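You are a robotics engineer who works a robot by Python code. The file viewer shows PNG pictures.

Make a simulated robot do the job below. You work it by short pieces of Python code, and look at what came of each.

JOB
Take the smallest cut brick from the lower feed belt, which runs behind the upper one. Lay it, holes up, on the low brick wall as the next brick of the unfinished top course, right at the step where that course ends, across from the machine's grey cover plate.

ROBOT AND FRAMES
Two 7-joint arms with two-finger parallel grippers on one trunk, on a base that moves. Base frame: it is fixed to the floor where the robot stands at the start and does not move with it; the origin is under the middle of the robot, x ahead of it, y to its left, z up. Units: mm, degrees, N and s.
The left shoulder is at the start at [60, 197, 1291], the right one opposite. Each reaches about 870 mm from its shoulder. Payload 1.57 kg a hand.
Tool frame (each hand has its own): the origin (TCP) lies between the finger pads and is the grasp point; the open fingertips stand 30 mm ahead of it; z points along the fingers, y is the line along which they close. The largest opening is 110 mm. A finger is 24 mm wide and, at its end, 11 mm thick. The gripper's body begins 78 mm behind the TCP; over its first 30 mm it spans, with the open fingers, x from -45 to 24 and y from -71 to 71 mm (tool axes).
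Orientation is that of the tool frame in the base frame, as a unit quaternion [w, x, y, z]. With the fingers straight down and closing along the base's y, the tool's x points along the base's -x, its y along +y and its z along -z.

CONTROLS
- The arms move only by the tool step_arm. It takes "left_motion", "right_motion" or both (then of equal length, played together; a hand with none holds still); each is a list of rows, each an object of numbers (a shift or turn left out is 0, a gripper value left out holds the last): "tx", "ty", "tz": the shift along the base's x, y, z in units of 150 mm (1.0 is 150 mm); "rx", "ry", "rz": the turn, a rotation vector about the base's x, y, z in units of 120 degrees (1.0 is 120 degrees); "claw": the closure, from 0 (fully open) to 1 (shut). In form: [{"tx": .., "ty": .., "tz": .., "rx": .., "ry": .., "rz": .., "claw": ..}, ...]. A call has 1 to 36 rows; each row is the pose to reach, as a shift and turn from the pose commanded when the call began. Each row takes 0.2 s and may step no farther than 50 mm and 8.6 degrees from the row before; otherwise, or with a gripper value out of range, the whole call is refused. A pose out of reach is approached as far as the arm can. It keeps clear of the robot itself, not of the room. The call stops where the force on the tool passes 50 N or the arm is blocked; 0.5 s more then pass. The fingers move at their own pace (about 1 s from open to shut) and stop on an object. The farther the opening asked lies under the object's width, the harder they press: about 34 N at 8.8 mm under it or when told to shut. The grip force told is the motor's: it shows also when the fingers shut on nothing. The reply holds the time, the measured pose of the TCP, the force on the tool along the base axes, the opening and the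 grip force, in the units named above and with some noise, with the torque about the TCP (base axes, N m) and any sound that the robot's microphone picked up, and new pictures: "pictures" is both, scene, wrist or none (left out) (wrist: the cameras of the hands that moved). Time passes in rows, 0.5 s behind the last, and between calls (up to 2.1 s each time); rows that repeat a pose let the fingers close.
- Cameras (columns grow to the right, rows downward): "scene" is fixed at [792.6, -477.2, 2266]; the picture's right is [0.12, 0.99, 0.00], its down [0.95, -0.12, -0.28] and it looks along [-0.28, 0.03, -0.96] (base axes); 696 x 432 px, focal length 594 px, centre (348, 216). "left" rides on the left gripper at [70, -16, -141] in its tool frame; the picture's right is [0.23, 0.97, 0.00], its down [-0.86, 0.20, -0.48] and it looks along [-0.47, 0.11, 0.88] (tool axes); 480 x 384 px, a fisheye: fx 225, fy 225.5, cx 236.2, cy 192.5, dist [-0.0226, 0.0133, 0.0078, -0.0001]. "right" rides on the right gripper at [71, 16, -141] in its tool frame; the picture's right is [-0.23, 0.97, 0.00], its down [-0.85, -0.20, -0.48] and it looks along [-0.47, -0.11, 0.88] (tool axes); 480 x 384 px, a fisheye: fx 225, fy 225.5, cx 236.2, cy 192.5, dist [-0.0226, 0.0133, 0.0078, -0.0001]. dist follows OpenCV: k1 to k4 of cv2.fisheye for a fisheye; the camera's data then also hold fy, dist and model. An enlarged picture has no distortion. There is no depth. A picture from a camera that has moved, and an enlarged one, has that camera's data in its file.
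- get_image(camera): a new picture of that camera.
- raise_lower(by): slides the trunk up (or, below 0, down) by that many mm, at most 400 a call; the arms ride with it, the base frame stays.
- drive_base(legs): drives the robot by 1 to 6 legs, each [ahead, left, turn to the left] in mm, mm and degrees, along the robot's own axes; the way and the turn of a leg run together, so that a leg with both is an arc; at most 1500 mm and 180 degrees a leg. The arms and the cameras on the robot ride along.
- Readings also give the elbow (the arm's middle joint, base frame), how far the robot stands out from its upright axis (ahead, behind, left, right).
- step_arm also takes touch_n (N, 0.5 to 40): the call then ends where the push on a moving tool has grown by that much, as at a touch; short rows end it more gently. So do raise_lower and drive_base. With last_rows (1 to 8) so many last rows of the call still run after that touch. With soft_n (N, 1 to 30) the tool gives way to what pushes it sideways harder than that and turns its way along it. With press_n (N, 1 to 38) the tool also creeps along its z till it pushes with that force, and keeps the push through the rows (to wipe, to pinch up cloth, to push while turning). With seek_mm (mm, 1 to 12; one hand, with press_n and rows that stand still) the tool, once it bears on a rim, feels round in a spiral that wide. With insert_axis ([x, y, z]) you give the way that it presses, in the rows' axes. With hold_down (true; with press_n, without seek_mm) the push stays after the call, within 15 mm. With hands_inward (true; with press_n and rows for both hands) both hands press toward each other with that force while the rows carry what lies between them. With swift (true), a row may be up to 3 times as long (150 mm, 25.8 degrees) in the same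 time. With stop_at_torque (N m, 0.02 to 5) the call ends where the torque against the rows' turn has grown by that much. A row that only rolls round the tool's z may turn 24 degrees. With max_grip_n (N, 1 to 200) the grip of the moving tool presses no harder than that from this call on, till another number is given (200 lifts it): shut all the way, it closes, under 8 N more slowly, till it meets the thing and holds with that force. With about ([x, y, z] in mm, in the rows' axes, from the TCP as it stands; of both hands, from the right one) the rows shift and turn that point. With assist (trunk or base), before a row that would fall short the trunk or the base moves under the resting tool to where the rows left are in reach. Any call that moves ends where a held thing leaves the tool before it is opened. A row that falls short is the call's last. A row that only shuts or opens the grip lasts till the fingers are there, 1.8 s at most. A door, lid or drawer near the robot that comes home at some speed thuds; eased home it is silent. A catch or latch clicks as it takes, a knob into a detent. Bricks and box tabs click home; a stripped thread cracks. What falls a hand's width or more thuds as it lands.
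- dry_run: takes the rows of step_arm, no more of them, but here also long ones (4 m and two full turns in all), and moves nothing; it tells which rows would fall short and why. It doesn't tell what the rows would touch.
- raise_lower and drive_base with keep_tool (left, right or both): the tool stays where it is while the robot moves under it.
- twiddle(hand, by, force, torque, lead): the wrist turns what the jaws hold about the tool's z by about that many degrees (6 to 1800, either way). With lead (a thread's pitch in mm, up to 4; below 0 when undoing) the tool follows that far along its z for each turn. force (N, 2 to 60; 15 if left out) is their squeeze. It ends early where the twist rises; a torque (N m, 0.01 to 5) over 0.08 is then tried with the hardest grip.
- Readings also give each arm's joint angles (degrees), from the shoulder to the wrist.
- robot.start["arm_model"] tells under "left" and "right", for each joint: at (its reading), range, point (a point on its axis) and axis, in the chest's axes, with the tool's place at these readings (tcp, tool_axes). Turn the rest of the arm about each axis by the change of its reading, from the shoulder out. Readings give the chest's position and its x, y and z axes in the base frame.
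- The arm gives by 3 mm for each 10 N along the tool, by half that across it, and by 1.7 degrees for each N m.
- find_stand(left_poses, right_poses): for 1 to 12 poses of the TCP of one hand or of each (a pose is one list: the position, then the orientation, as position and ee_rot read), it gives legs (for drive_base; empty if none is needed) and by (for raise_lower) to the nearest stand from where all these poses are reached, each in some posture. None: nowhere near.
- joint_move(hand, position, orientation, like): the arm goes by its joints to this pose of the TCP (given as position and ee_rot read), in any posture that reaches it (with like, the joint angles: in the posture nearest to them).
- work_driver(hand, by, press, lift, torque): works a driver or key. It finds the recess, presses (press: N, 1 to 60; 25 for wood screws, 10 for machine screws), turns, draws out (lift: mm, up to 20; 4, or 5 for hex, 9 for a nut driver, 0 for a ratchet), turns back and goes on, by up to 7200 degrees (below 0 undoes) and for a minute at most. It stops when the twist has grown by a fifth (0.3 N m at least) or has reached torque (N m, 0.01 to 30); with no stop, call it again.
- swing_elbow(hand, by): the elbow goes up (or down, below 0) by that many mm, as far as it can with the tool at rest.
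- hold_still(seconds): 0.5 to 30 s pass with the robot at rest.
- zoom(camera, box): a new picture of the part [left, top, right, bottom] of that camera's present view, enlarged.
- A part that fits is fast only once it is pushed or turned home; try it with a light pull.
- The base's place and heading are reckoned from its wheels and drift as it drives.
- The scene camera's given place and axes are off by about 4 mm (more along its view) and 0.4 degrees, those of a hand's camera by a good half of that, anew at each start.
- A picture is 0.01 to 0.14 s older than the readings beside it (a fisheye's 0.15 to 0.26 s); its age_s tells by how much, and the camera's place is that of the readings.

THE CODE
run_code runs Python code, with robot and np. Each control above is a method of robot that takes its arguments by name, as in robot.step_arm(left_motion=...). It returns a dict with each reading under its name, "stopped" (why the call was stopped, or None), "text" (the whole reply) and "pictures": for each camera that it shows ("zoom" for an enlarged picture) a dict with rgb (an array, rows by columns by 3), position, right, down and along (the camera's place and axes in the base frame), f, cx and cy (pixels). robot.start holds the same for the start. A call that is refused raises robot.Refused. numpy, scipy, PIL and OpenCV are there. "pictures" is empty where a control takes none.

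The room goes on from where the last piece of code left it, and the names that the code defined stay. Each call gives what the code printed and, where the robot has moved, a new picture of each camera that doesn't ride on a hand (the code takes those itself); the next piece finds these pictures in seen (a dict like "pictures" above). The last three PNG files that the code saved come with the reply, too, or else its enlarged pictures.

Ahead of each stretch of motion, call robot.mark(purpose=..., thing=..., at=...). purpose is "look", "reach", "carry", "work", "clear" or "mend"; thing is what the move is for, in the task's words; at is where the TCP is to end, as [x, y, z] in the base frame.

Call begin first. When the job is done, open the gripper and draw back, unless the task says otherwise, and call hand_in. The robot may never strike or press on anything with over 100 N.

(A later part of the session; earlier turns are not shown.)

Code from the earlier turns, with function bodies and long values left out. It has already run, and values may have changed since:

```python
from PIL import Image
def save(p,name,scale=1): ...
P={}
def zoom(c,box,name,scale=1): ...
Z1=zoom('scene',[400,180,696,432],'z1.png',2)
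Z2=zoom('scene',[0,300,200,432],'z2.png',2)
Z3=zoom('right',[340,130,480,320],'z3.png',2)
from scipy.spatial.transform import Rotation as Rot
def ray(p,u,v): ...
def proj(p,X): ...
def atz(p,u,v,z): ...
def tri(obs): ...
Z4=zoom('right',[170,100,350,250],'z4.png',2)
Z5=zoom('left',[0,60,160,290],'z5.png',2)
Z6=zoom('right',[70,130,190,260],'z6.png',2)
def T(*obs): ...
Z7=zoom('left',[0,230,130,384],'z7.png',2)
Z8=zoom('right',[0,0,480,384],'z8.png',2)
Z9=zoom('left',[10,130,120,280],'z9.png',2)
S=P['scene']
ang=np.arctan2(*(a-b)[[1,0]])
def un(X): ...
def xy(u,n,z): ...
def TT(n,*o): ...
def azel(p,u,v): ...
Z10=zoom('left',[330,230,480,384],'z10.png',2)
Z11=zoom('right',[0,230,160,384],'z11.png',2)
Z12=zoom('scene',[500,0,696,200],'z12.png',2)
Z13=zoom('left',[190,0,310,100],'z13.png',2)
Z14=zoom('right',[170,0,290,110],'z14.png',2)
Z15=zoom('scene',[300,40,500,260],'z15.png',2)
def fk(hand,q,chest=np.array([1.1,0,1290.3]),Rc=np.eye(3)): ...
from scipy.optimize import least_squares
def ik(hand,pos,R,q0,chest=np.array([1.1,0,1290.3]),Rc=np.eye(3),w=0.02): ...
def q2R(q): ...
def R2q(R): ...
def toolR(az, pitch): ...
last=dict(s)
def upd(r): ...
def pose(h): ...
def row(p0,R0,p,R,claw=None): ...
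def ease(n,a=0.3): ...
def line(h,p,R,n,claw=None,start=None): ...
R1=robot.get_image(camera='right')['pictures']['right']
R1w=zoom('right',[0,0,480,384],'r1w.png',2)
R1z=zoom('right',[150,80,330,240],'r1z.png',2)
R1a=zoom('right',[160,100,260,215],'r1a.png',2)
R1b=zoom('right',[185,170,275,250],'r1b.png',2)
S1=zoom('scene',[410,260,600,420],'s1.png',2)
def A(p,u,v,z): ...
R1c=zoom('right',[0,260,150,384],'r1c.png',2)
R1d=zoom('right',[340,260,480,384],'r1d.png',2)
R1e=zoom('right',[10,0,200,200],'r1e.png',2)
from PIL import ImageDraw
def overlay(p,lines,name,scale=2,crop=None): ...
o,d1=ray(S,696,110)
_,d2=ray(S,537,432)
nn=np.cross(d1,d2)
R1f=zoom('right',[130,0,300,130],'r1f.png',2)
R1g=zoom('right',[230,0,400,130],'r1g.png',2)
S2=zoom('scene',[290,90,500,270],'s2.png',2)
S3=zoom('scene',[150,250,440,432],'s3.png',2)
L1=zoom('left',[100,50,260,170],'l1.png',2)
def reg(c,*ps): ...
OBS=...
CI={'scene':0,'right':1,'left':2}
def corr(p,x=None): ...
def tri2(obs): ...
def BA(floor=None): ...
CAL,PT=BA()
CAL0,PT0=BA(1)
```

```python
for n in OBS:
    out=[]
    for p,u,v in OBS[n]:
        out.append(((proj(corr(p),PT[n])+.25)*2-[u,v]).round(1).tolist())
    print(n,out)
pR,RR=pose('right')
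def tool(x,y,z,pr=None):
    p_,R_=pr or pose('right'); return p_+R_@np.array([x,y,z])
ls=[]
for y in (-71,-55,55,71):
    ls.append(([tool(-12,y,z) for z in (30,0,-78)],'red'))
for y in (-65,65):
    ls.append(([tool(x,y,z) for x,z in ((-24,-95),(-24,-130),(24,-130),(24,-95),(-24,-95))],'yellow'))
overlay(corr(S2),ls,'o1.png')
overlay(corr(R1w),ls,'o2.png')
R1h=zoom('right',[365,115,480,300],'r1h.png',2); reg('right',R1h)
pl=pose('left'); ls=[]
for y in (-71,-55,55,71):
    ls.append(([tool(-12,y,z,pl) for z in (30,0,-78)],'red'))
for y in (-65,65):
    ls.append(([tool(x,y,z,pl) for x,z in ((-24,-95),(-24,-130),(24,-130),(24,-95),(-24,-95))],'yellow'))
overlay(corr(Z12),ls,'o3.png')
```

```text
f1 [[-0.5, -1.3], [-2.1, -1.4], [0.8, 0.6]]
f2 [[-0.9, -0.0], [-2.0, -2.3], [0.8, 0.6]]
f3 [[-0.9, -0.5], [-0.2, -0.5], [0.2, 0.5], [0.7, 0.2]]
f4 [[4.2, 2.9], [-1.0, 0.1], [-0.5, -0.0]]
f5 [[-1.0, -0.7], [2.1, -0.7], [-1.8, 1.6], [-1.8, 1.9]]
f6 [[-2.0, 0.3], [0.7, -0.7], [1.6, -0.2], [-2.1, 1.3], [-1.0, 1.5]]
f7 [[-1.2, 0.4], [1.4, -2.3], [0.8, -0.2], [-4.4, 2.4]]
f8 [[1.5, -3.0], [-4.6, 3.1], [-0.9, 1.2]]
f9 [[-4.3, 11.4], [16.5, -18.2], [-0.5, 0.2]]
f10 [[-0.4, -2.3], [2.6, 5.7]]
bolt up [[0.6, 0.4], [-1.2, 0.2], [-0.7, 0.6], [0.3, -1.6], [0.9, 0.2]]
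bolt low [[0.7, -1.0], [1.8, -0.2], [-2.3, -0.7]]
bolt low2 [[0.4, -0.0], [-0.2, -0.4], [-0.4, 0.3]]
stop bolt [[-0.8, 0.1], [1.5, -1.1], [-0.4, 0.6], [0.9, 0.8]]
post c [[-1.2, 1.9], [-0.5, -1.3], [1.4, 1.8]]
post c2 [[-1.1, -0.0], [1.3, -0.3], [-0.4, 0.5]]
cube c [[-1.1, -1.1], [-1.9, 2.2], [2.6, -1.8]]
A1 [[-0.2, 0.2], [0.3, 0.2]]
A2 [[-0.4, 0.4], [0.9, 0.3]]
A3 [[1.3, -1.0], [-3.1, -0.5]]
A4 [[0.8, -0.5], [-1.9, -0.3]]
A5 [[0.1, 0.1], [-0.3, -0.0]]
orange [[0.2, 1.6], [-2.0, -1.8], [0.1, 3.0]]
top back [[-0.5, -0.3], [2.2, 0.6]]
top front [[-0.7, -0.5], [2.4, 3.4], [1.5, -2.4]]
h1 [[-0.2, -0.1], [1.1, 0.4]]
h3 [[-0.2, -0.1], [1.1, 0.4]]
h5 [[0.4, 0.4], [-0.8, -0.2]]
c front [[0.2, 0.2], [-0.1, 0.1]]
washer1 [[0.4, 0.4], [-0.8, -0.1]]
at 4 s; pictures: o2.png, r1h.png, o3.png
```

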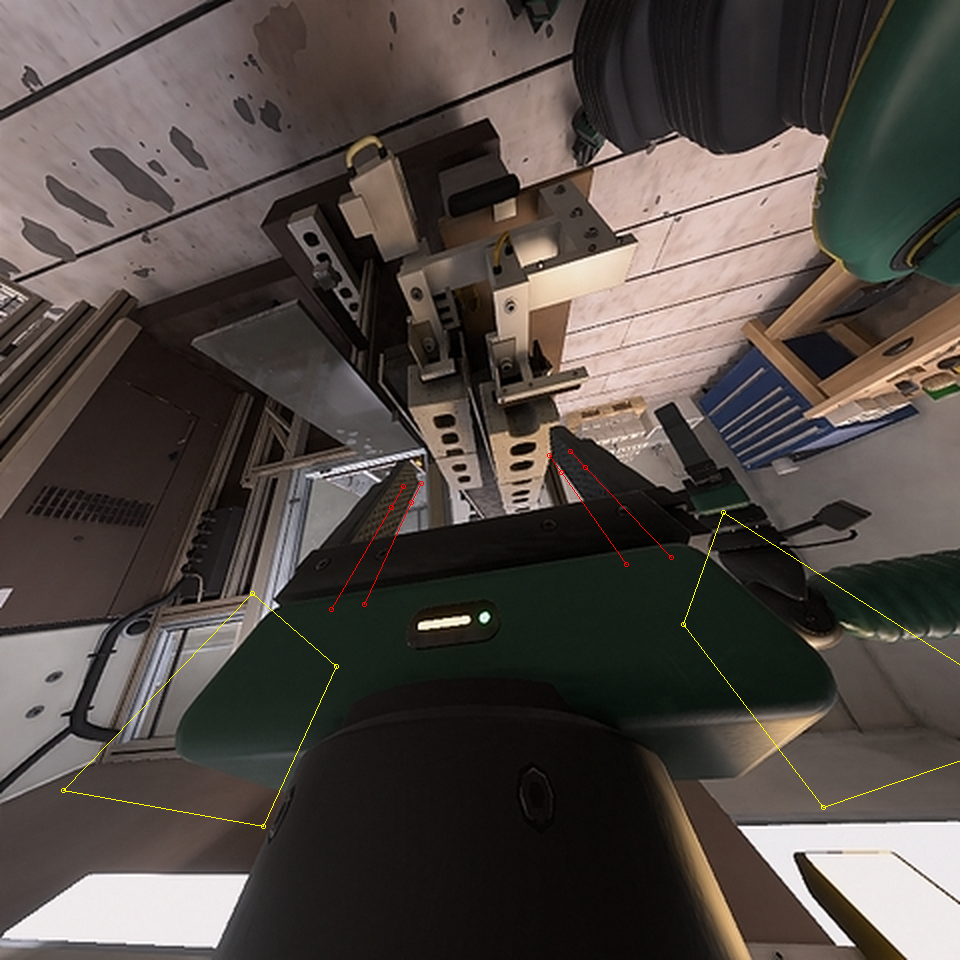

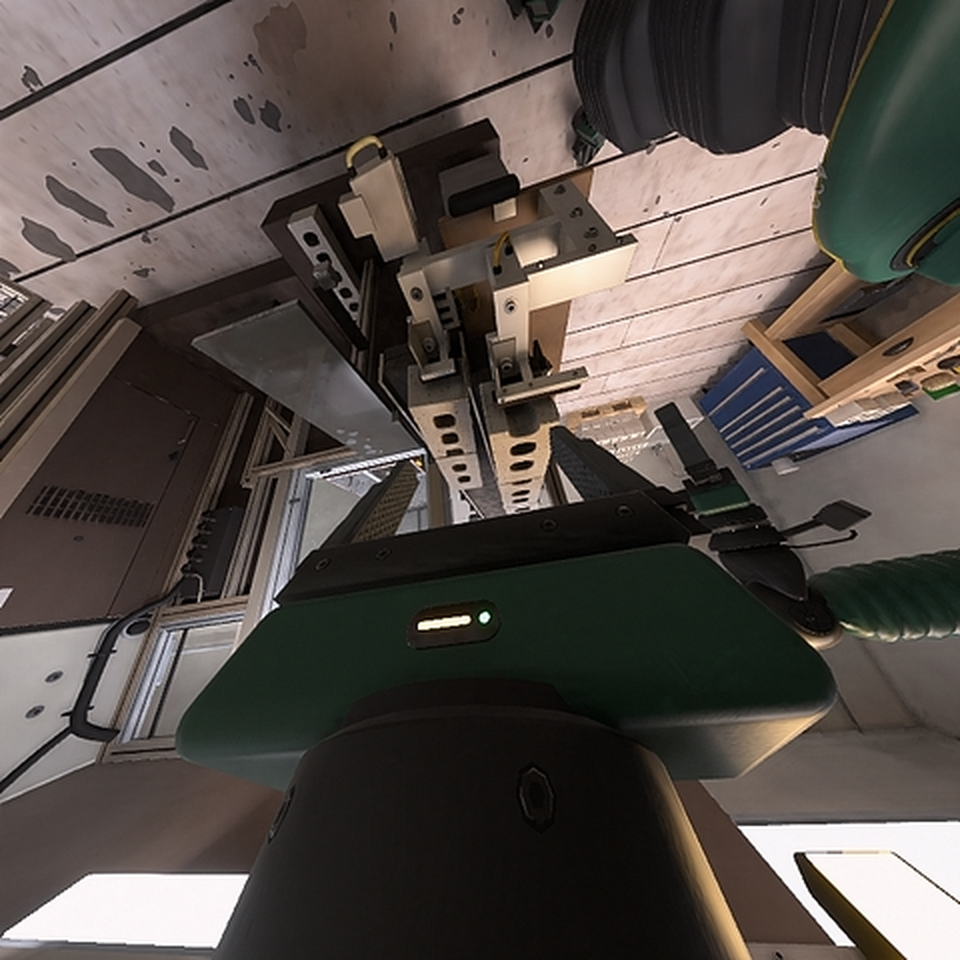

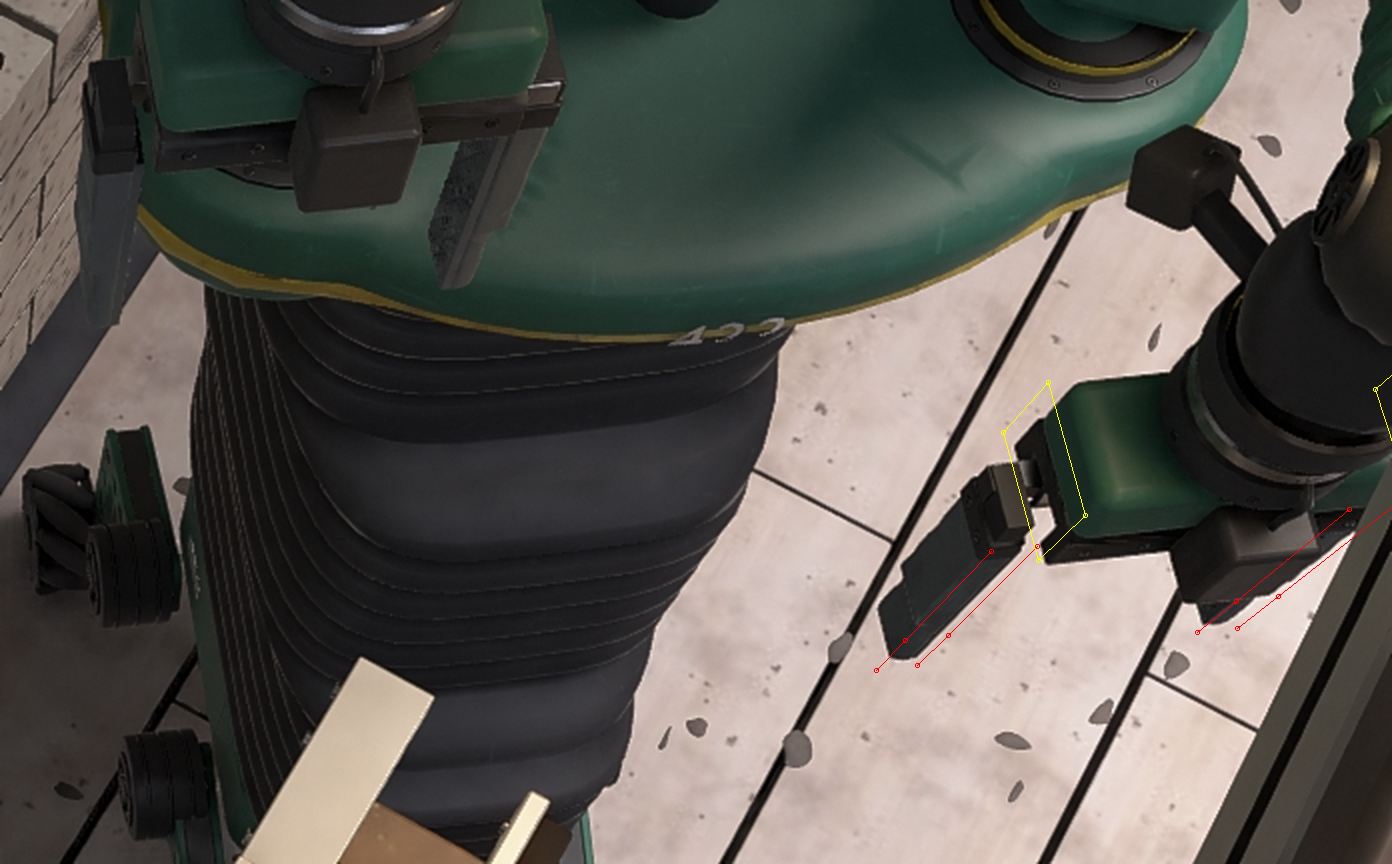

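```python
OBS['f9']=[(S3,605,830),(R1e,480,124)]
OBS['f11']=[(R1e,451,150),(Z4,141,487)]
CAL,PT=BA(); print({n:un(v).tolist() for n,v in PT.items()})
CAL0,PT0=BA(1); print({n:un(v).tolist() for n,v in PT0.items()})
def AC(p,u,v,z,c=None): return un(atz(corr(p,c),u/2-.25,v/2-.25,z))
def TC(n,*o,c=None):
    X,e=T(*[(corr(p,c),u,v) for p,u,v in o]); print(n,un(X),e); return X
for c in (CAL,CAL0):
    print('cab near edge')
    for p,pts in[(Z4,[(497,177),(640,305)]),(L1,[(697,490),(500,578)]),(R1g,[(80,93),(120,163)]),(R1f,[(462,2),(487,146)])]:
        q=corr(p,c); print(un(q['position']),[azel(q,*pt) for pt in pts])
    TC('frame top corner',(R1g,85,22),(Z4,462,138),(L1,708,457),c=c)
    TC('cab foot',(R1g,80,93),(Z4,497,177),(L1,697,490),c=c)
    TC('mid rail top end',(S1,484,85),(R1a,622,78),c=c)
    TC('low stop top',(S1,380,87),(R1z,343,158),c=c)
    TC('low fin top',(S1,180,143),(R1z,136,52),c=c)
    TC('up fin top',(S2,937,657),(R1f,678,735),c=c)
    TC('rod end',(Z4,378,405),(R1f,760,30),c=c)
ls=[]
for y in (-71,-55,55,71):
    ls.append(([tool(-12,y,z) for z in (30,0,-78)],'red'))
overlay(corr(S2),ls,'o1.png');overlay(corr(S2,CAL0),ls,'o2.png')
```

```text
cost 51.16479163449432 290 [-1.7   -4.983 -1.911 -0.092 -0.206  0.091 -1.094 -0.03   2.493 -0.174
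 -0.111  0.164  0.102  0.827  2.416 -0.156  0.03   0.12   9.761]
{'f1': [205.7, -324.9, 9.9], 'f2': [213.5, -249.2, 9.9], 'f3': [513.2, -49.4, 9.8], 'f4': [-211.3, 304.2, 9.7], 'f5': [556.1, -321.1, 9.9], 'f6': [572.8, -251.7, 9.9], 'f7': [686.8, -21.8, 9.9], 'f8': [711.0, 7.9, 9.7], 'f9': [1157.0, -56.2, 9.7], 'f10': [1096.8, -253.6, 9.7], 'bolt up': [591.9, 79.2, 1298.0], 'bolt low': [695.1, 82.3, 1216.9], 'bolt low2': [704.4, 143.4, 1227.5], 'stop bolt': [617.1, 150.9, 1351.2], 'post c': [467.8, 63.4, 1283.6], 'post c2': [468.4, 97.2, 1284.4], 'cube c': [744.3, 33.4, 1174.3], 'A1': [752.4, 174.9, 1302.8], 'A2': [770.2, 325.0, 1302.8], 'A3': [682.9, 334.9, 1303.7], 'A4': [709.1, 332.7, 1302.9], 'A5': [745.1, 328.2, 1303.6], 'orange': [448.0, 64.8, 1102.9], 'top back': [1300.7, -527.6, 604.2], 'top front': [1299.3, -436.6, 605.9], 'h1': [1238.6, -482.7, 504.4], 'h3': [1134.6, -481.8, 504.9], 'h5': [1030.7, -481.2, 505.5], 'c front': [1280.6, -437.1, 506.7], 'washer1': [1109.5, -576.4, 630.8], 'f11': [1199.9, -49.1, 9.3]}
cost 51.39996938522549 291 [-1.65  -5.218 -3.477 -0.117 -0.232  0.087 -1.25  -0.209  2.359 -0.144
 -0.114  0.157  0.275  0.686  2.532 -0.15   0.065  0.142  1.053]
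{'f1': [204.1, -327.1, 1.2], 'f2': [212.0, -251.1, 1.1], 'f3': [513.1, -50.2, 1.1], 'f4': [-214.7, 304.8, 1.0], 'f5': [556.2, -323.3, 1.2], 'f6': [572.9, -253.5, 1.2], 'f7': [687.4, -22.5, 1.3], 'f8': [711.7, 7.3, 1.1], 'f9': [1159.7, -57.0, 1.0], 'f10': [1099.3, -255.4, 1.0], 'bolt up': [592.0, 79.1, 1297.3], 'bolt low': [695.4, 82.2, 1216.0], 'bolt low2': [704.7, 143.5, 1226.6], 'stop bolt': [617.2, 151.0, 1350.6], 'post c': [467.7, 63.3, 1282.9], 'post c2': [468.2, 97.2, 1283.8], 'cube c': [744.7, 33.3, 1173.2], 'A1': [752.8, 175.1, 1302.0], 'A2': [770.5, 325.5, 1302.0], 'A3': [683.1, 335.4, 1302.8], 'A4': [709.3, 333.2, 1302.1], 'A5': [745.4, 328.7, 1302.8], 'orange': [447.7, 64.6, 1101.8], 'top back': [1303.3, -529.7, 600.5], 'top front': [1301.9, -438.5, 601.9], 'h1': [1241.0, -484.7, 500.2], 'h3': [1136.7, -483.9, 500.7], 'h5': [1032.4, -483.2, 501.3], 'c front': [1283.2, -439.0, 502.4], 'washer1': [1111.4, -578.7, 627.4], 'f11': [1203.2, -49.9, 0.6]}
cab near edge
[ 387.1  -47.9 1649.6] [(np.float64(72.7), np.float64(-78.9)), (np.float64(74.5), np.float64(-69.1))]
[ 304.5  230.9 1523.4] [(np.float64(-15.0), np.float64(-82.3)), (np.float64(-16.4), np.float64(-71.2))]
[ 632.9  -71.  1548. ] [(np.float64(124.1), np.float64(-75.1)), (np.float64(124.4), np.float64(-72.3))]
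[ 632.9  -71.  1548. ] [(np.float64(87.5), np.float64(-77.2)), (np.float64(87.2), np.float64(-73.5))]
frame top corner [438.8 162.6 271.8] [9.3, 15.7, 6.9]
cab foot [458.4 189.6 369.5] [1.5, 3.4, 2.2]
mid rail top end [ 658.7  180.7 1286.1] [0.7, 0.7]
low stop top [ 671.9  154.4 1271.8] [0.1, 0.1]
low fin top [ 718.5  109.3 1265.1] [0.0, 0.0]
up fin top [ 618.9  110.9 1341.4] [0.1, 0.1]
rod end [ 545.8   51.3 1115.2] [1.5, 1.5]
cab near edge
[ 387.   -48.1 1649.6] [(np.float64(72.8), np.float64(-78.9)), (np.float64(74.6), np.float64(-69.2))]
[ 304.3  231.  1523.2] [(np.float64(-14.9), np.float64(-82.3)), (np.float64(-16.4), np.float64(-71.2))]
[ 633.   -71.3 1547.9] [(np.float64(124.1), np.float64(-75.1)), (np.float64(124.4), np.float64(-72.4))]
[ 633.   -71.3 1547.9] [(np.float64(87.5), np.float64(-77.2)), (np.float64(87.2), np.float64(-73.5))]
frame top corner [438.3 162.8 266.5] [9.3, 15.8, 7.0]
cab foot [458.  189.9 364.8] [1.6, 3.4, 2.1]
mid rail top end [ 658.9  181.  1285.3] [0.7, 0.7]
low stop top [ 672.1  154.5 1271. ] [0.1, 0.1]
low fin top [ 718.8  109.3 1264.3] [0.1, 0.1]
up fin top [ 619.1  110.9 1340.8] [0.1, 0.1]
rod end [ 545.7   51.1 1114.1] [1.5, 1.5]
at 4 s; pictures: o1.png, o2.png
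```

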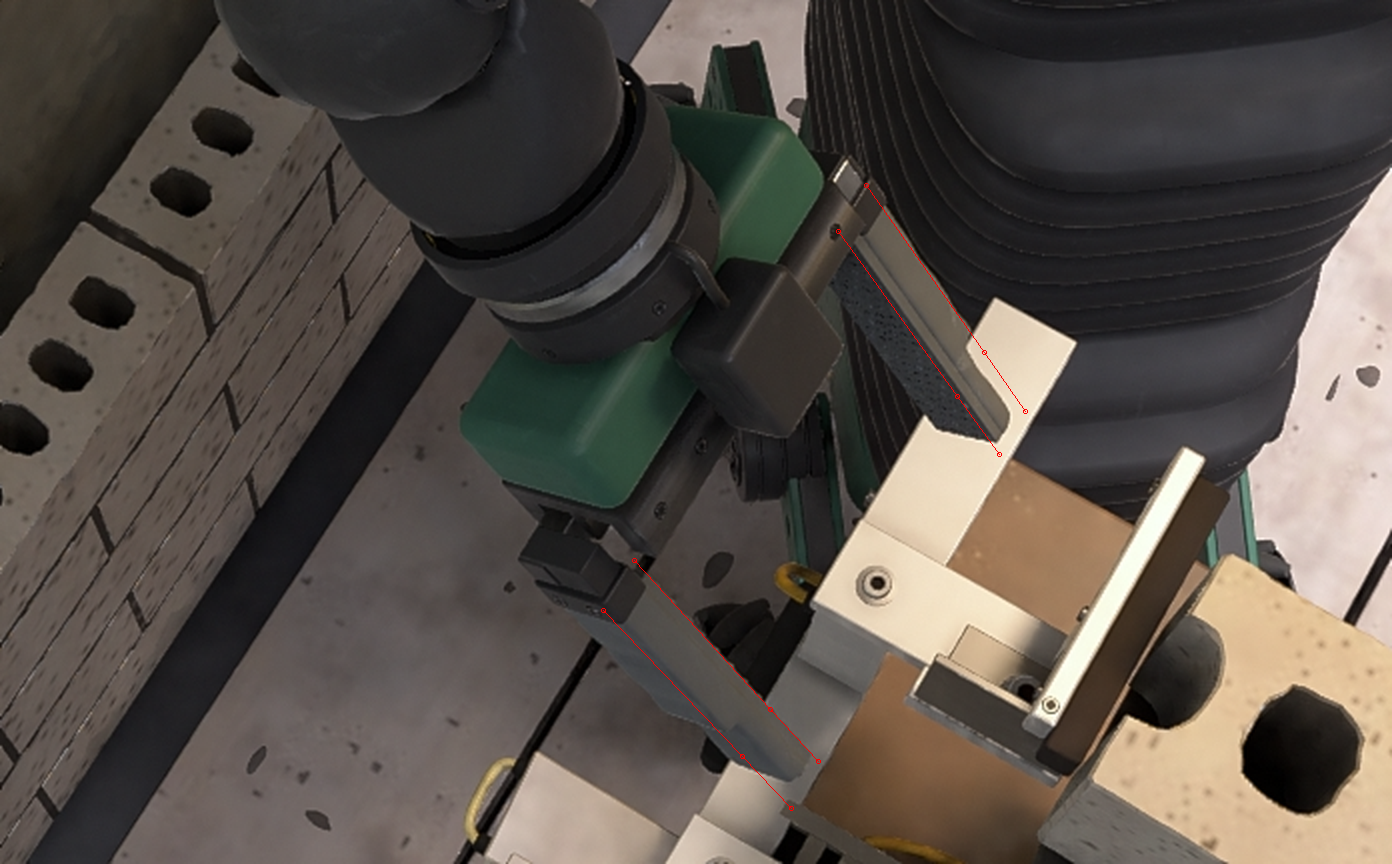

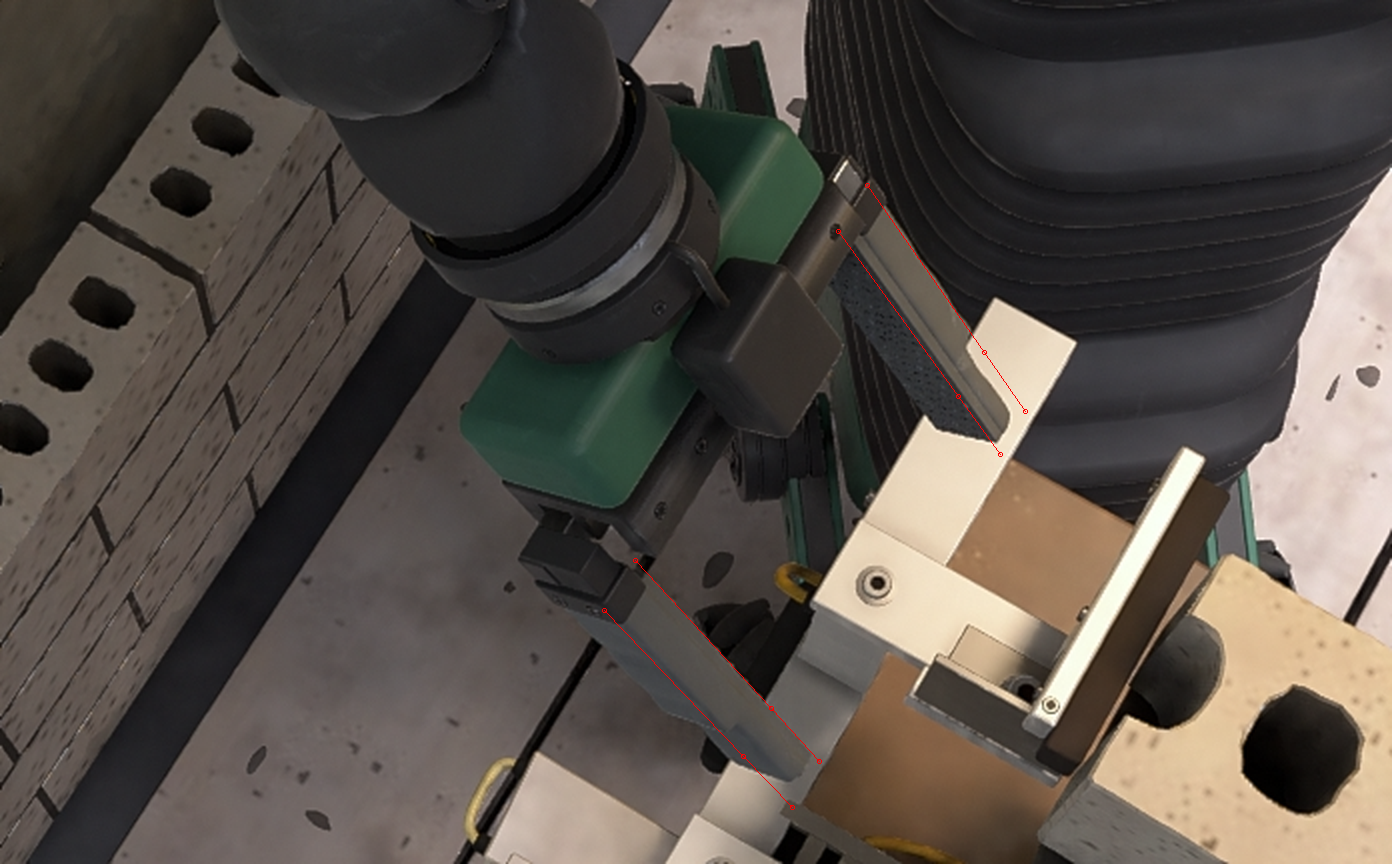

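```python
CAL=CAL0; PT=PT0
S4=zoom('scene',[450,258,570,333],'s4.png',2); reg('scene',S4)
R1i=zoom('right',[195,55,275,175],'r1i.png',2); reg('right',R1i)
R1j=zoom('right',[195,55,255,130],'r1j.png',2); reg('right',R1j)
```

```text
at 4 s; pictures: s4.png, r1i.png, r1j.png
```

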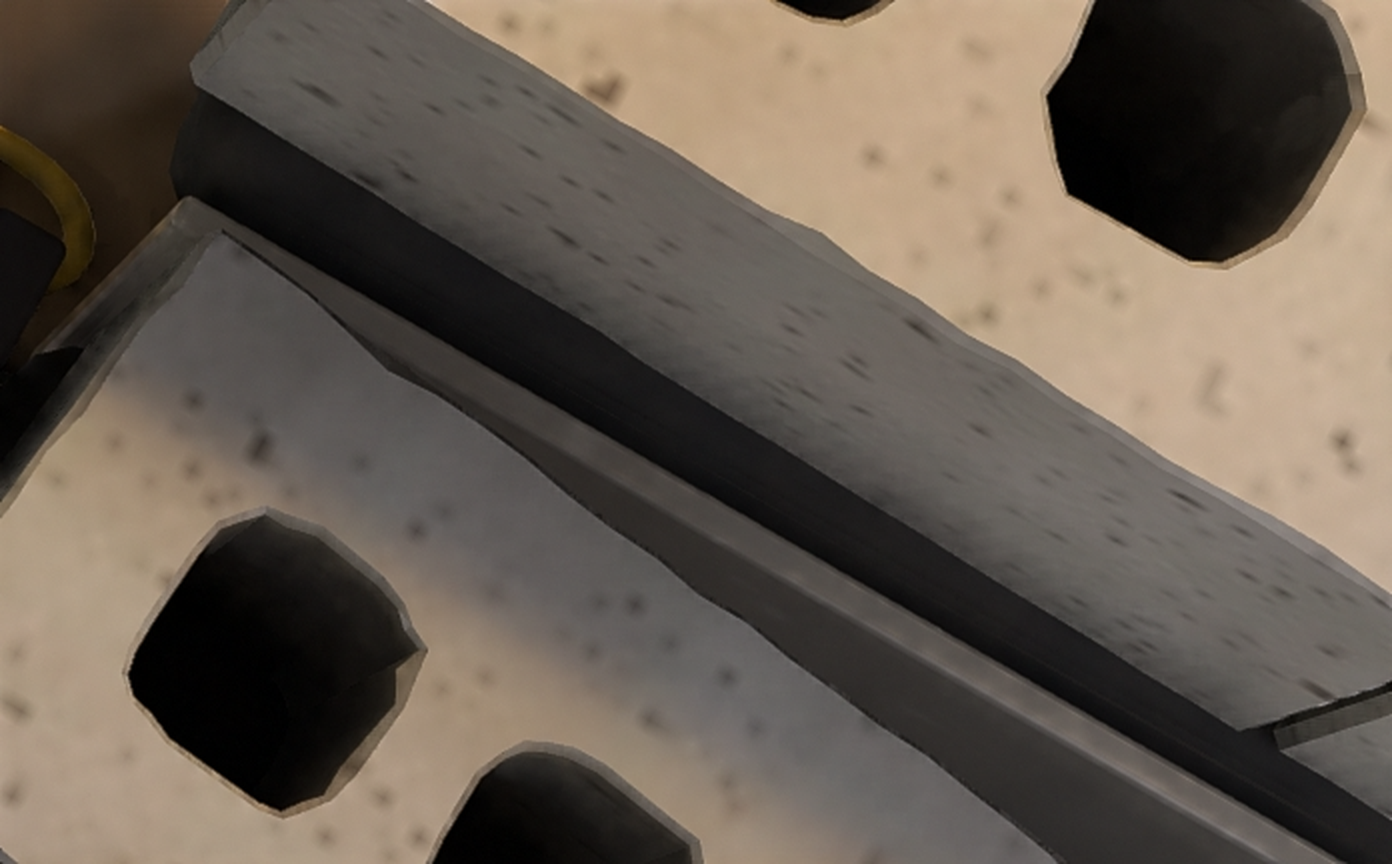

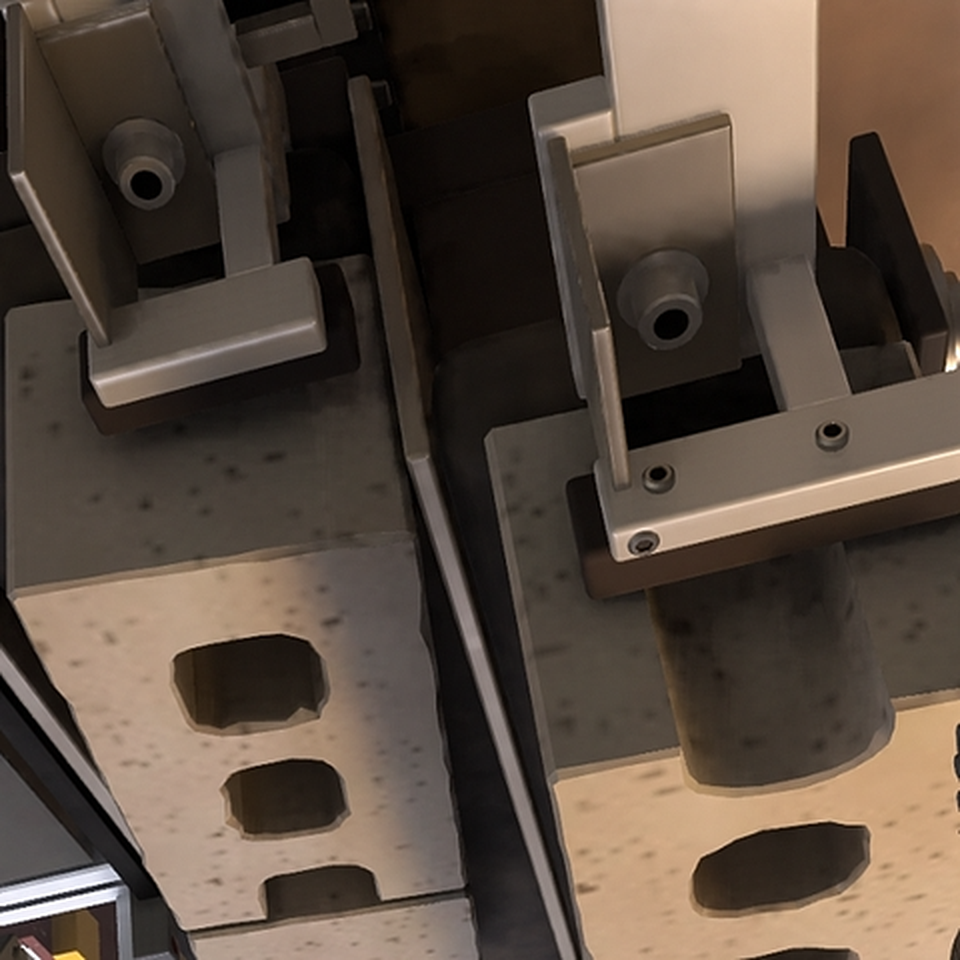

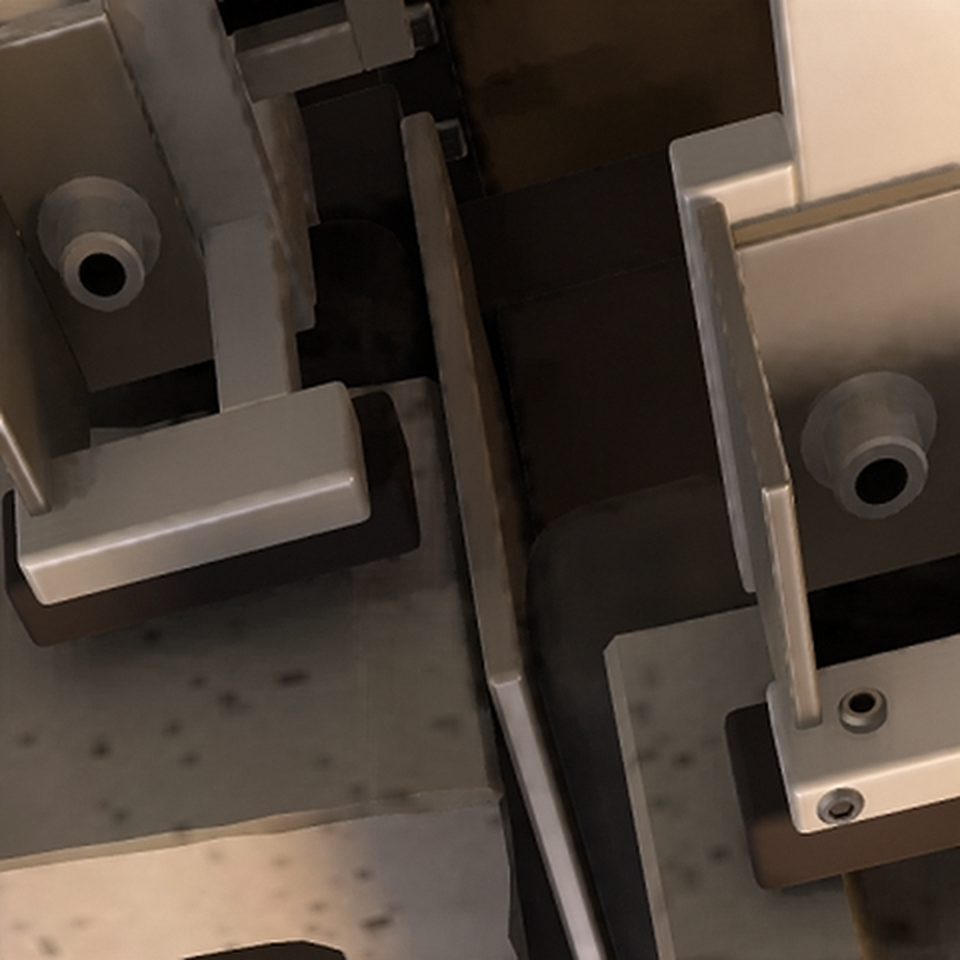

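```python
TC('rail corner near',(S4,190,196),(R1j,520,677))
TC('brick corner',(S4,218,236),(R1j,499,801))
TC('upper brick bottom corner',(S4,195,80),(R1j,608,642))
def plane(p,a,b):
    q=corr(p); o,d1=ray(q,a[0]/2-.25,a[1]/2-.25);_,d2=ray(q,b[0]/2-.25,b[1]/2-.25); n=np.cross(d1,d2); return o,n/np.linalg.norm(n)
def onplane(p,pt,pl):
    o,d=ray(corr(p),pt[0]/2-.25,pt[1]/2-.25); return o+d*((pl[0]-o)@pl[1])/(d@pl[1])
pl=plane(S4,(190,196),(1340,862))
print('rail edge -u',[un(onplane(R1i,pt,pl)) for pt in[(430,457),(578,958)]])
pl=plane(S4,(420,375),(1265,862))
print('rail edge +u',[un(onplane(R1i,pt,pl)) for pt in[(409,461),(561,958)]])
zt=1302
print('brick near edge',[AC(S4,*pt,zt) for pt in[(222,232),(310,295),(460,410),(600,515),(745,622),(910,742),(1060,860)]])
print('brick far edge',[AC(S1,*pt,zt) for pt in[(326,334),(440,420),(600,540),(752,657)]])
print('ends',[AC(S1,*pt,zt) for pt in[(497,100),(326,332),(752,656),(916,412)]])
print('B near end',[AC(S1,*pt,zt) for pt in[(768,667),(930,424)]])
X=TC('up c2',(S2,1088,780),(R1i,556,781)); X=TC('up c3',(S1,1099,290),(R1b,744,336))
print('upper brick edge',[AC(S4,*pt,X[2]) for pt in[(415,0),(810,240),(1010,365),(1390,605)]])
```

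```text
rail corner near [ 656.8  181.3 1285.1] [0.0, 0.0]
brick corner [ 663.9  186.4 1302.5] [0.5, 0.5]
upper brick bottom corner [ 642.6  173.4 1290.8] [0.2, 0.2]
rail edge -u [array([ 656.5,  182.8, 1283.8]), array([ 656.3,  439.2, 1282.3])]
rail edge +u [array([ 661.6,  185.7, 1280.4]), array([ 662.2,  431.6, 1284.7])]
brick near edge [array([ 663.5,  186.4, 1302. ]), array([ 665. ,  201.4, 1302. ]), array([ 668.6,  227.3, 1302. ]), array([ 671.6,  251.1, 1302. ]), array([ 674.5,  275.4, 1302. ]), array([ 677.5,  302.7, 1302. ]), array([ 681.4,  327.8, 1302. ])]
brick far edge [array([ 753.7,  175.1, 1302. ]), array([ 758.3,  216.2, 1302. ]), array([ 764.6,  272.9, 1302. ]), array([ 771.1,  325.9, 1302. ])]
ends [array([ 664.6,  185.6, 1302. ]), array([ 753.2,  174.8, 1302. ]), array([ 770.9,  325.8, 1302. ]), array([ 683.1,  335.9, 1302. ])]
B near end [array([ 771.2,  331.2, 1302. ]), array([ 684.1,  341. , 1302. ])]
up c2 [ 642.6  171.8 1383. ] [0.7, 0.7]
up c3 [ 647.7  345.4 1382.8] [1.0, 1.0]
upper brick edge [array([ 643.8,  187.4, 1382.8]), array([ 645.6,  246.5, 1382.8]), array([ 646.9,  276.2, 1382.8]), array([ 649.6,  331.9, 1382.8])]
at 4 s; pictures: none, as the robot has not moved
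```

```python
for z in (1650,1700,1750,1790):
    X=atz(R1d,567/2,708/2,z); X2=atz(R1d,720/2,950/2,z); print(z,un(X),proj(S,X),un(X2),proj(S,X2))
def basepose(u,n,h,zc=1290.3):
    Rc=Rot.from_euler('z',np.radians(h)+ang).as_matrix(); return xy(u,n,zc),Rc
h0=-np.degrees(ang)
for pit,d in((0,140),(10,110),(12,105),(15,100)):
    c,Rc=basepose(d*np.cos(-ang),d*np.sin(-ang),h0)
    q=last['right_joint angles']
    for z in (1430,1316):
        q,e=ik('right',xy(718,250,z),toolR(83.2,pit),q,c,Rc); print(pit,d,z,q.round(0),round(e,1),un(fk('right',q,c,Rc)[2][3]))
for pit,uc in((10,570),(10,600),(15,560)):
    for zc in (700,730):
        c,Rc=basepose(uc,-150,0,zc)
        q=[10,40,0,50,0,80,0]
        for z in (650,607):
            q,e=ik('right',xy(1213,-484,z),toolR(0,pit),q,c,Rc); print(pit,uc,zc,z,q.round(0),round(e,1),un(fk('right',q,c,Rc)[2][3]))
R1k=zoom('right',[150,160,200,215],'r1k.png',2)
R1l=zoom('right',[295,130,355,200],'r1l.png',2)
S5=zoom('scene',[380,150,470,260],'s5.png',2)
```

```text
1650 [ 560.2   65.1 1650. ] [472.292  91.25 ] [ 567.7   42.4 1650. ] [451.806  87.034]
1700 [ 524.8  133.7 1700. ] [553.908  73.083] [ 536.    99.6 1700. ] [520.624  66.36 ]
1750 [ 489.4  202.3 1750. ] [649.307  51.848] [ 504.3  156.9 1750. ] [600.828  42.265]
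1790 [ 461.1  257.2 1790. ] [738.067  32.09 ] [ 479.   202.7 1790. ] [675.222  19.916]
0 140 1430 [  5.  44.  -1.  18.   1. 115. -51.] 20.4 [ 480.9   98.9 1489. ]
0 140 1316 [  5.  37.  -1.  52.   1.  91. -51.] 0.0 [ 456.9   85.2 1518.7]
10 110 1430 [  5.  48. -30.  13.  35. 112. -53.] 20.1 [ 473.9   73.3 1475.3]
10 110 1316 [ -6.  41. -32.  51.  29.  88. -63.] 0.0 [ 427.6   93.  1507.8]
12 105 1430 [  6.  49. -29.  13.  36. 111. -53.] 19.3 [ 471.7   67.9 1474.7]
12 105 1316 [ -5.  41. -31.  52.  30.  87. -64.] 0.0 [ 425.3   87.1 1508.3]
15 100 1430 [  7.  49. -28.  13.  38. 109. -53.] 16.4 [ 470.4   61.1 1473.9]
15 100 1316 [ -4.  40. -30.  53.  32.  85. -65.] 0.0 [ 421.5   78.6 1511.7]
10 570 700 650 [ 15.  46.   3.  51.   1.  73. -14.] 0.0 [ 868.2 -410.6  890.7]
10 570 700 607 [ 16.  47.   3.  57.   1.  66. -14.] 0.0 [ 870.6 -411.8  887.1]
10 570 730 650 [ 16.  47.   3.  55.   0.  68. -14.] 0.0 [ 869.4 -411.6  918.8]
10 570 730 607 [ 16.  48.   3.  60.   0.  62. -14.] 0.0 [ 874.5 -413.4  911.3]
10 600 700 650 [ 17.  39.   3.  64.   1.  68. -15.] 0.0 [ 870.7 -407.4  922. ]
10 600 700 607 [ 17.  40.   3.  69.   1.  61. -15.] 0.0 [ 876.5 -409.4  915.7]
10 600 730 650 [ 17.  40.   3.  68.   1.  63. -15.] 0.0 [ 874.3 -409.1  948. ]
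10 600 730 607 [ 17.  42.   3.  72.   1.  57. -15.] 0.0 [ 882.3 -411.7  938.8]
15 560 700 650 [ 16.  43.   3.  57.   1.  66. -14.] 0.0 [ 848.  -410.7  902.9]
15 560 700 607 [ 16.  45.   3.  62.   2.  59. -15.] 0.0 [ 852.2 -412.4  897.4]
15 560 730 650 [ 16.  44.   4.  61.   1.  61. -15.] 0.0 [ 850.4 -412.2  929.6]
15 560 730 607 [ 17.  46.   4.  65.   1.  54. -15.] 0.0 [ 857.  -414.6  920.8]
at 4 s; pictures: r1k.png, r1l.png, s5.png
```

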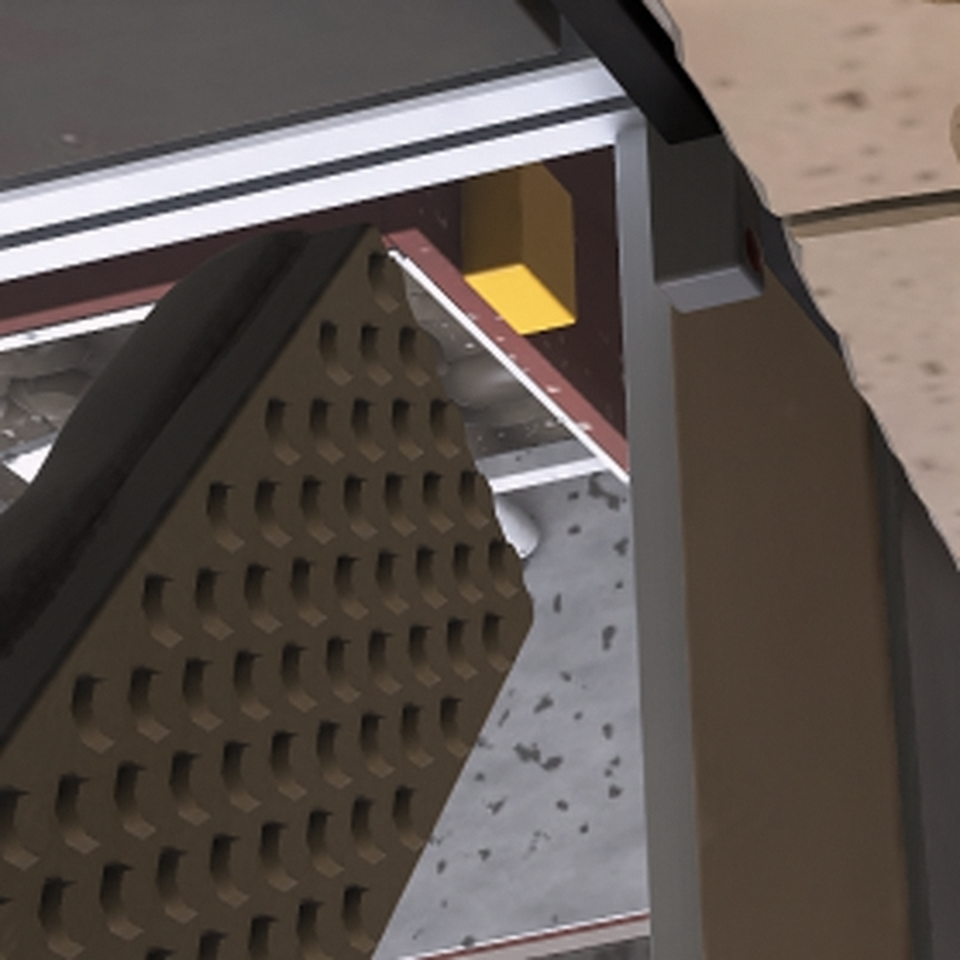

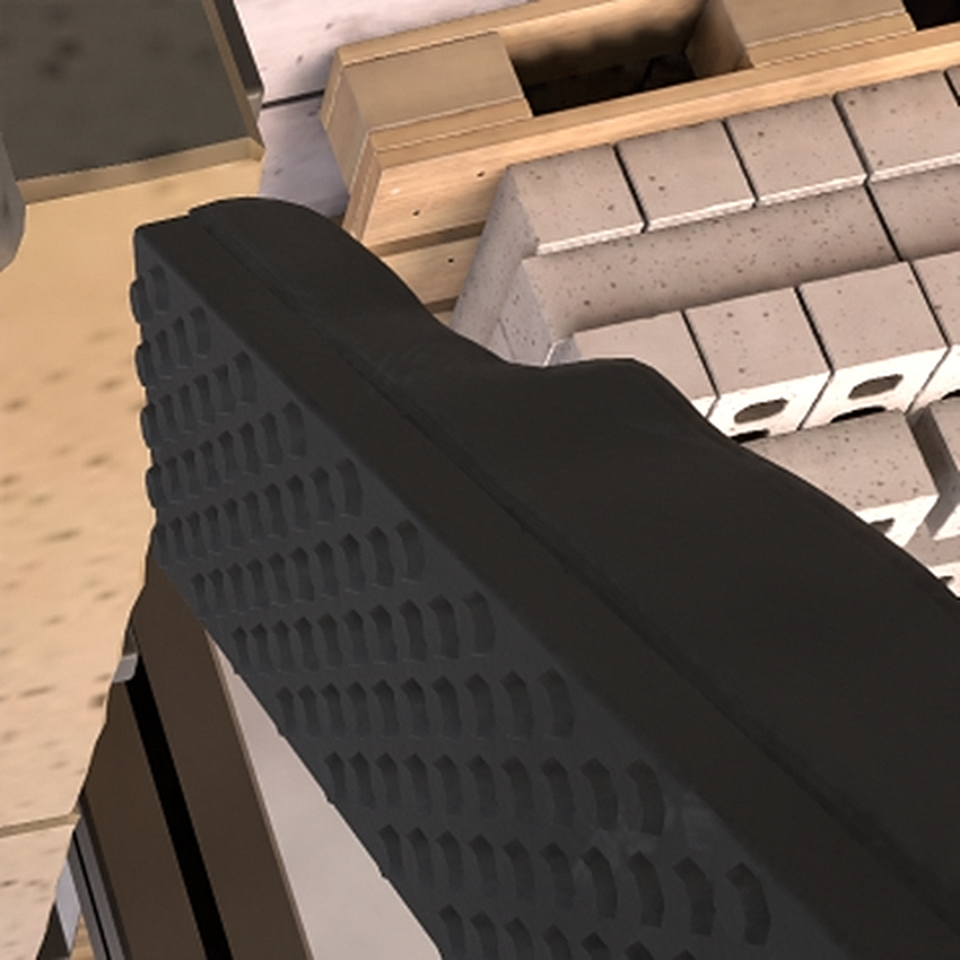

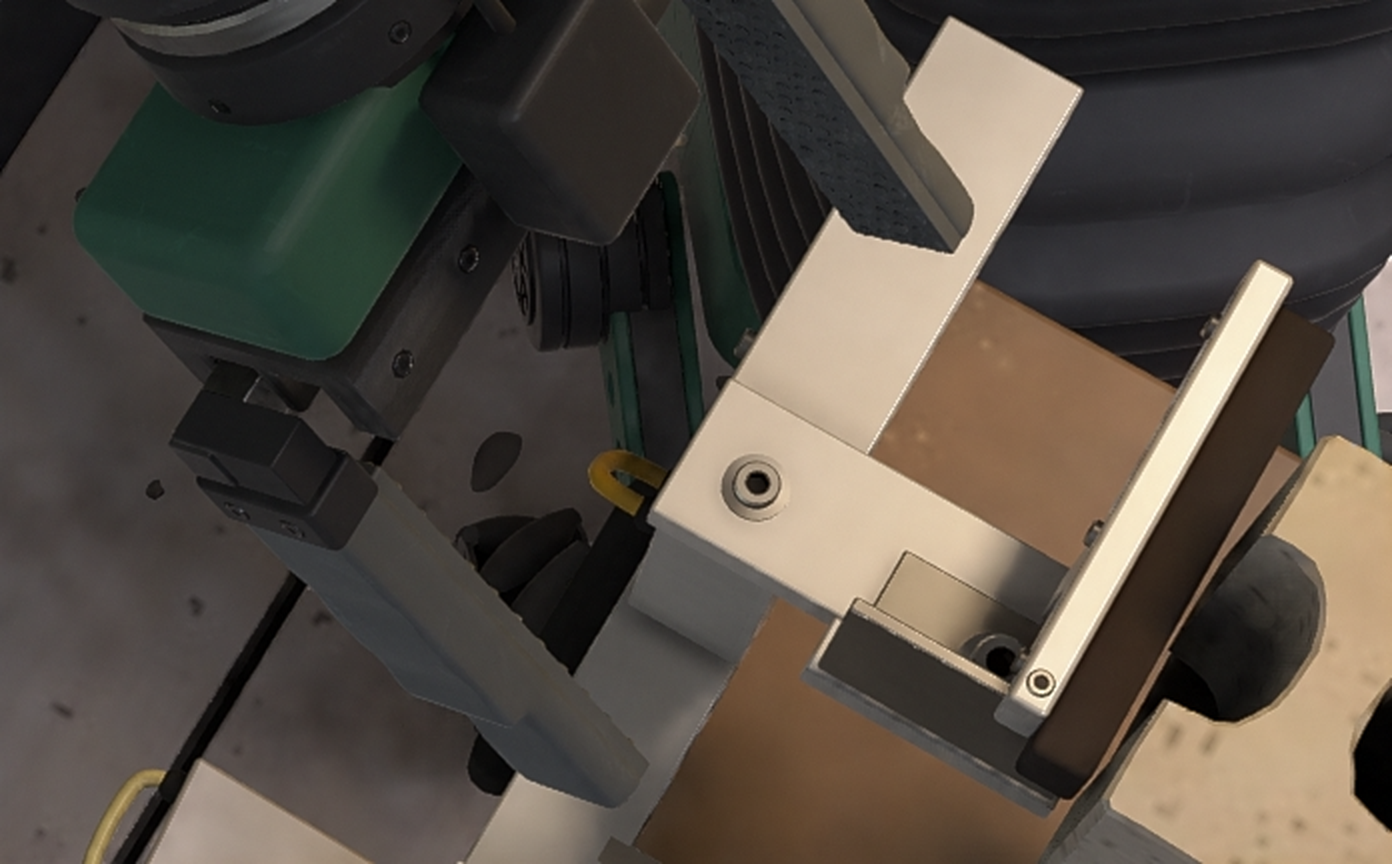

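```python
robot.mark(purpose='reach',thing='smallest cut brick on the lower feed belt',at=xy(718,252,1316).round(0).tolist())
def brief(r,keys=('time_s','right_position','right_contact_force','right_wrist_torque','right_grip_width','right_gripper_force','right_joint angles','robot x, y, heading','stands out','chest position')):
    print('stopped:',r['stopped'],{k:r.get(k) for k in keys if k in r})
    b=r.get('robot x, y, heading')
    print(' R',un(r['right_position']),'Relbow',un(r['right_elbow']),'L',un(r['left_position']),'Lelbow',un(r['left_elbow']),'base',un([b[0],b[1],0]),round(b[2]+h0,2))
r=upd(robot.raise_lower(by=60,keep_tool='right')); brief(r)
if not r['stopped']:
    r=upd(robot.drive_base(legs=[[112,-15,0]])); brief(r)
R2=robot.get_image(camera='right')['pictures']['right']; save(R2,'r2.png',2)
R2a=zoom('right',[180,0,400,170],'r2a.png',2); reg('right',R2,R2a)
```

```text
stopped: None {'time_s': 5.2, 'right_position': [552.0, -346.1, 1482.4], 'right_contact_force': [0.1, -0.2, -0.7], 'right_wrist_torque': [0.0, 0.03, -0.02], 'right_grip_width': 109.9, 'right_gripper_force': 0.0, 'right_joint angles': [21.2, 27.7, -21.6, 58.4, 48.2, 95.0, -87.6], 'robot x, y, heading': [0.3, -0.5, 0.0], 'stands out': [622.0, 323.0, 306.0, 526.0], 'chest position': [3.5, -2.7, 1350.9]}
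 R [ 647.9   68.9 1482.4] Relbow [ 337.6  -81.  1612.6] L [ 348.2  286.3 1443.8] Lelbow [  43.4  218.8 1639.4] base [ 0.5 -0.2  0. ] 38.16
stopped: None {'time_s': 7.1, 'right_position': [664.3, -362.3, 1481.0], 'right_contact_force': [-0.3, 0.1, 0.9], 'right_wrist_torque': [-0.01, 0.01, 0.0], 'right_grip_width': 109.9, 'right_gripper_force': 0.0, 'right_joint angles': [21.3, 27.6, -21.6, 58.4, 48.2, 95.1, -87.6], 'robot x, y, heading': [111.6, -15.7, 0.3], 'stands out': [622.0, 318.0, 300.0, 528.0], 'chest position': [115.8, -19.4, 1349.3]}
 R [ 746.2  125.6 1481. ] Relbow [ 437.2  -25.6 1608.6] L [ 447.4  342.7 1444.2] Lelbow [ 141.8  278.9 1634.7] base [97.4 56.6  0. ] 38.46
at 7 s; pictures: scene, r2.png, r2a.png
```

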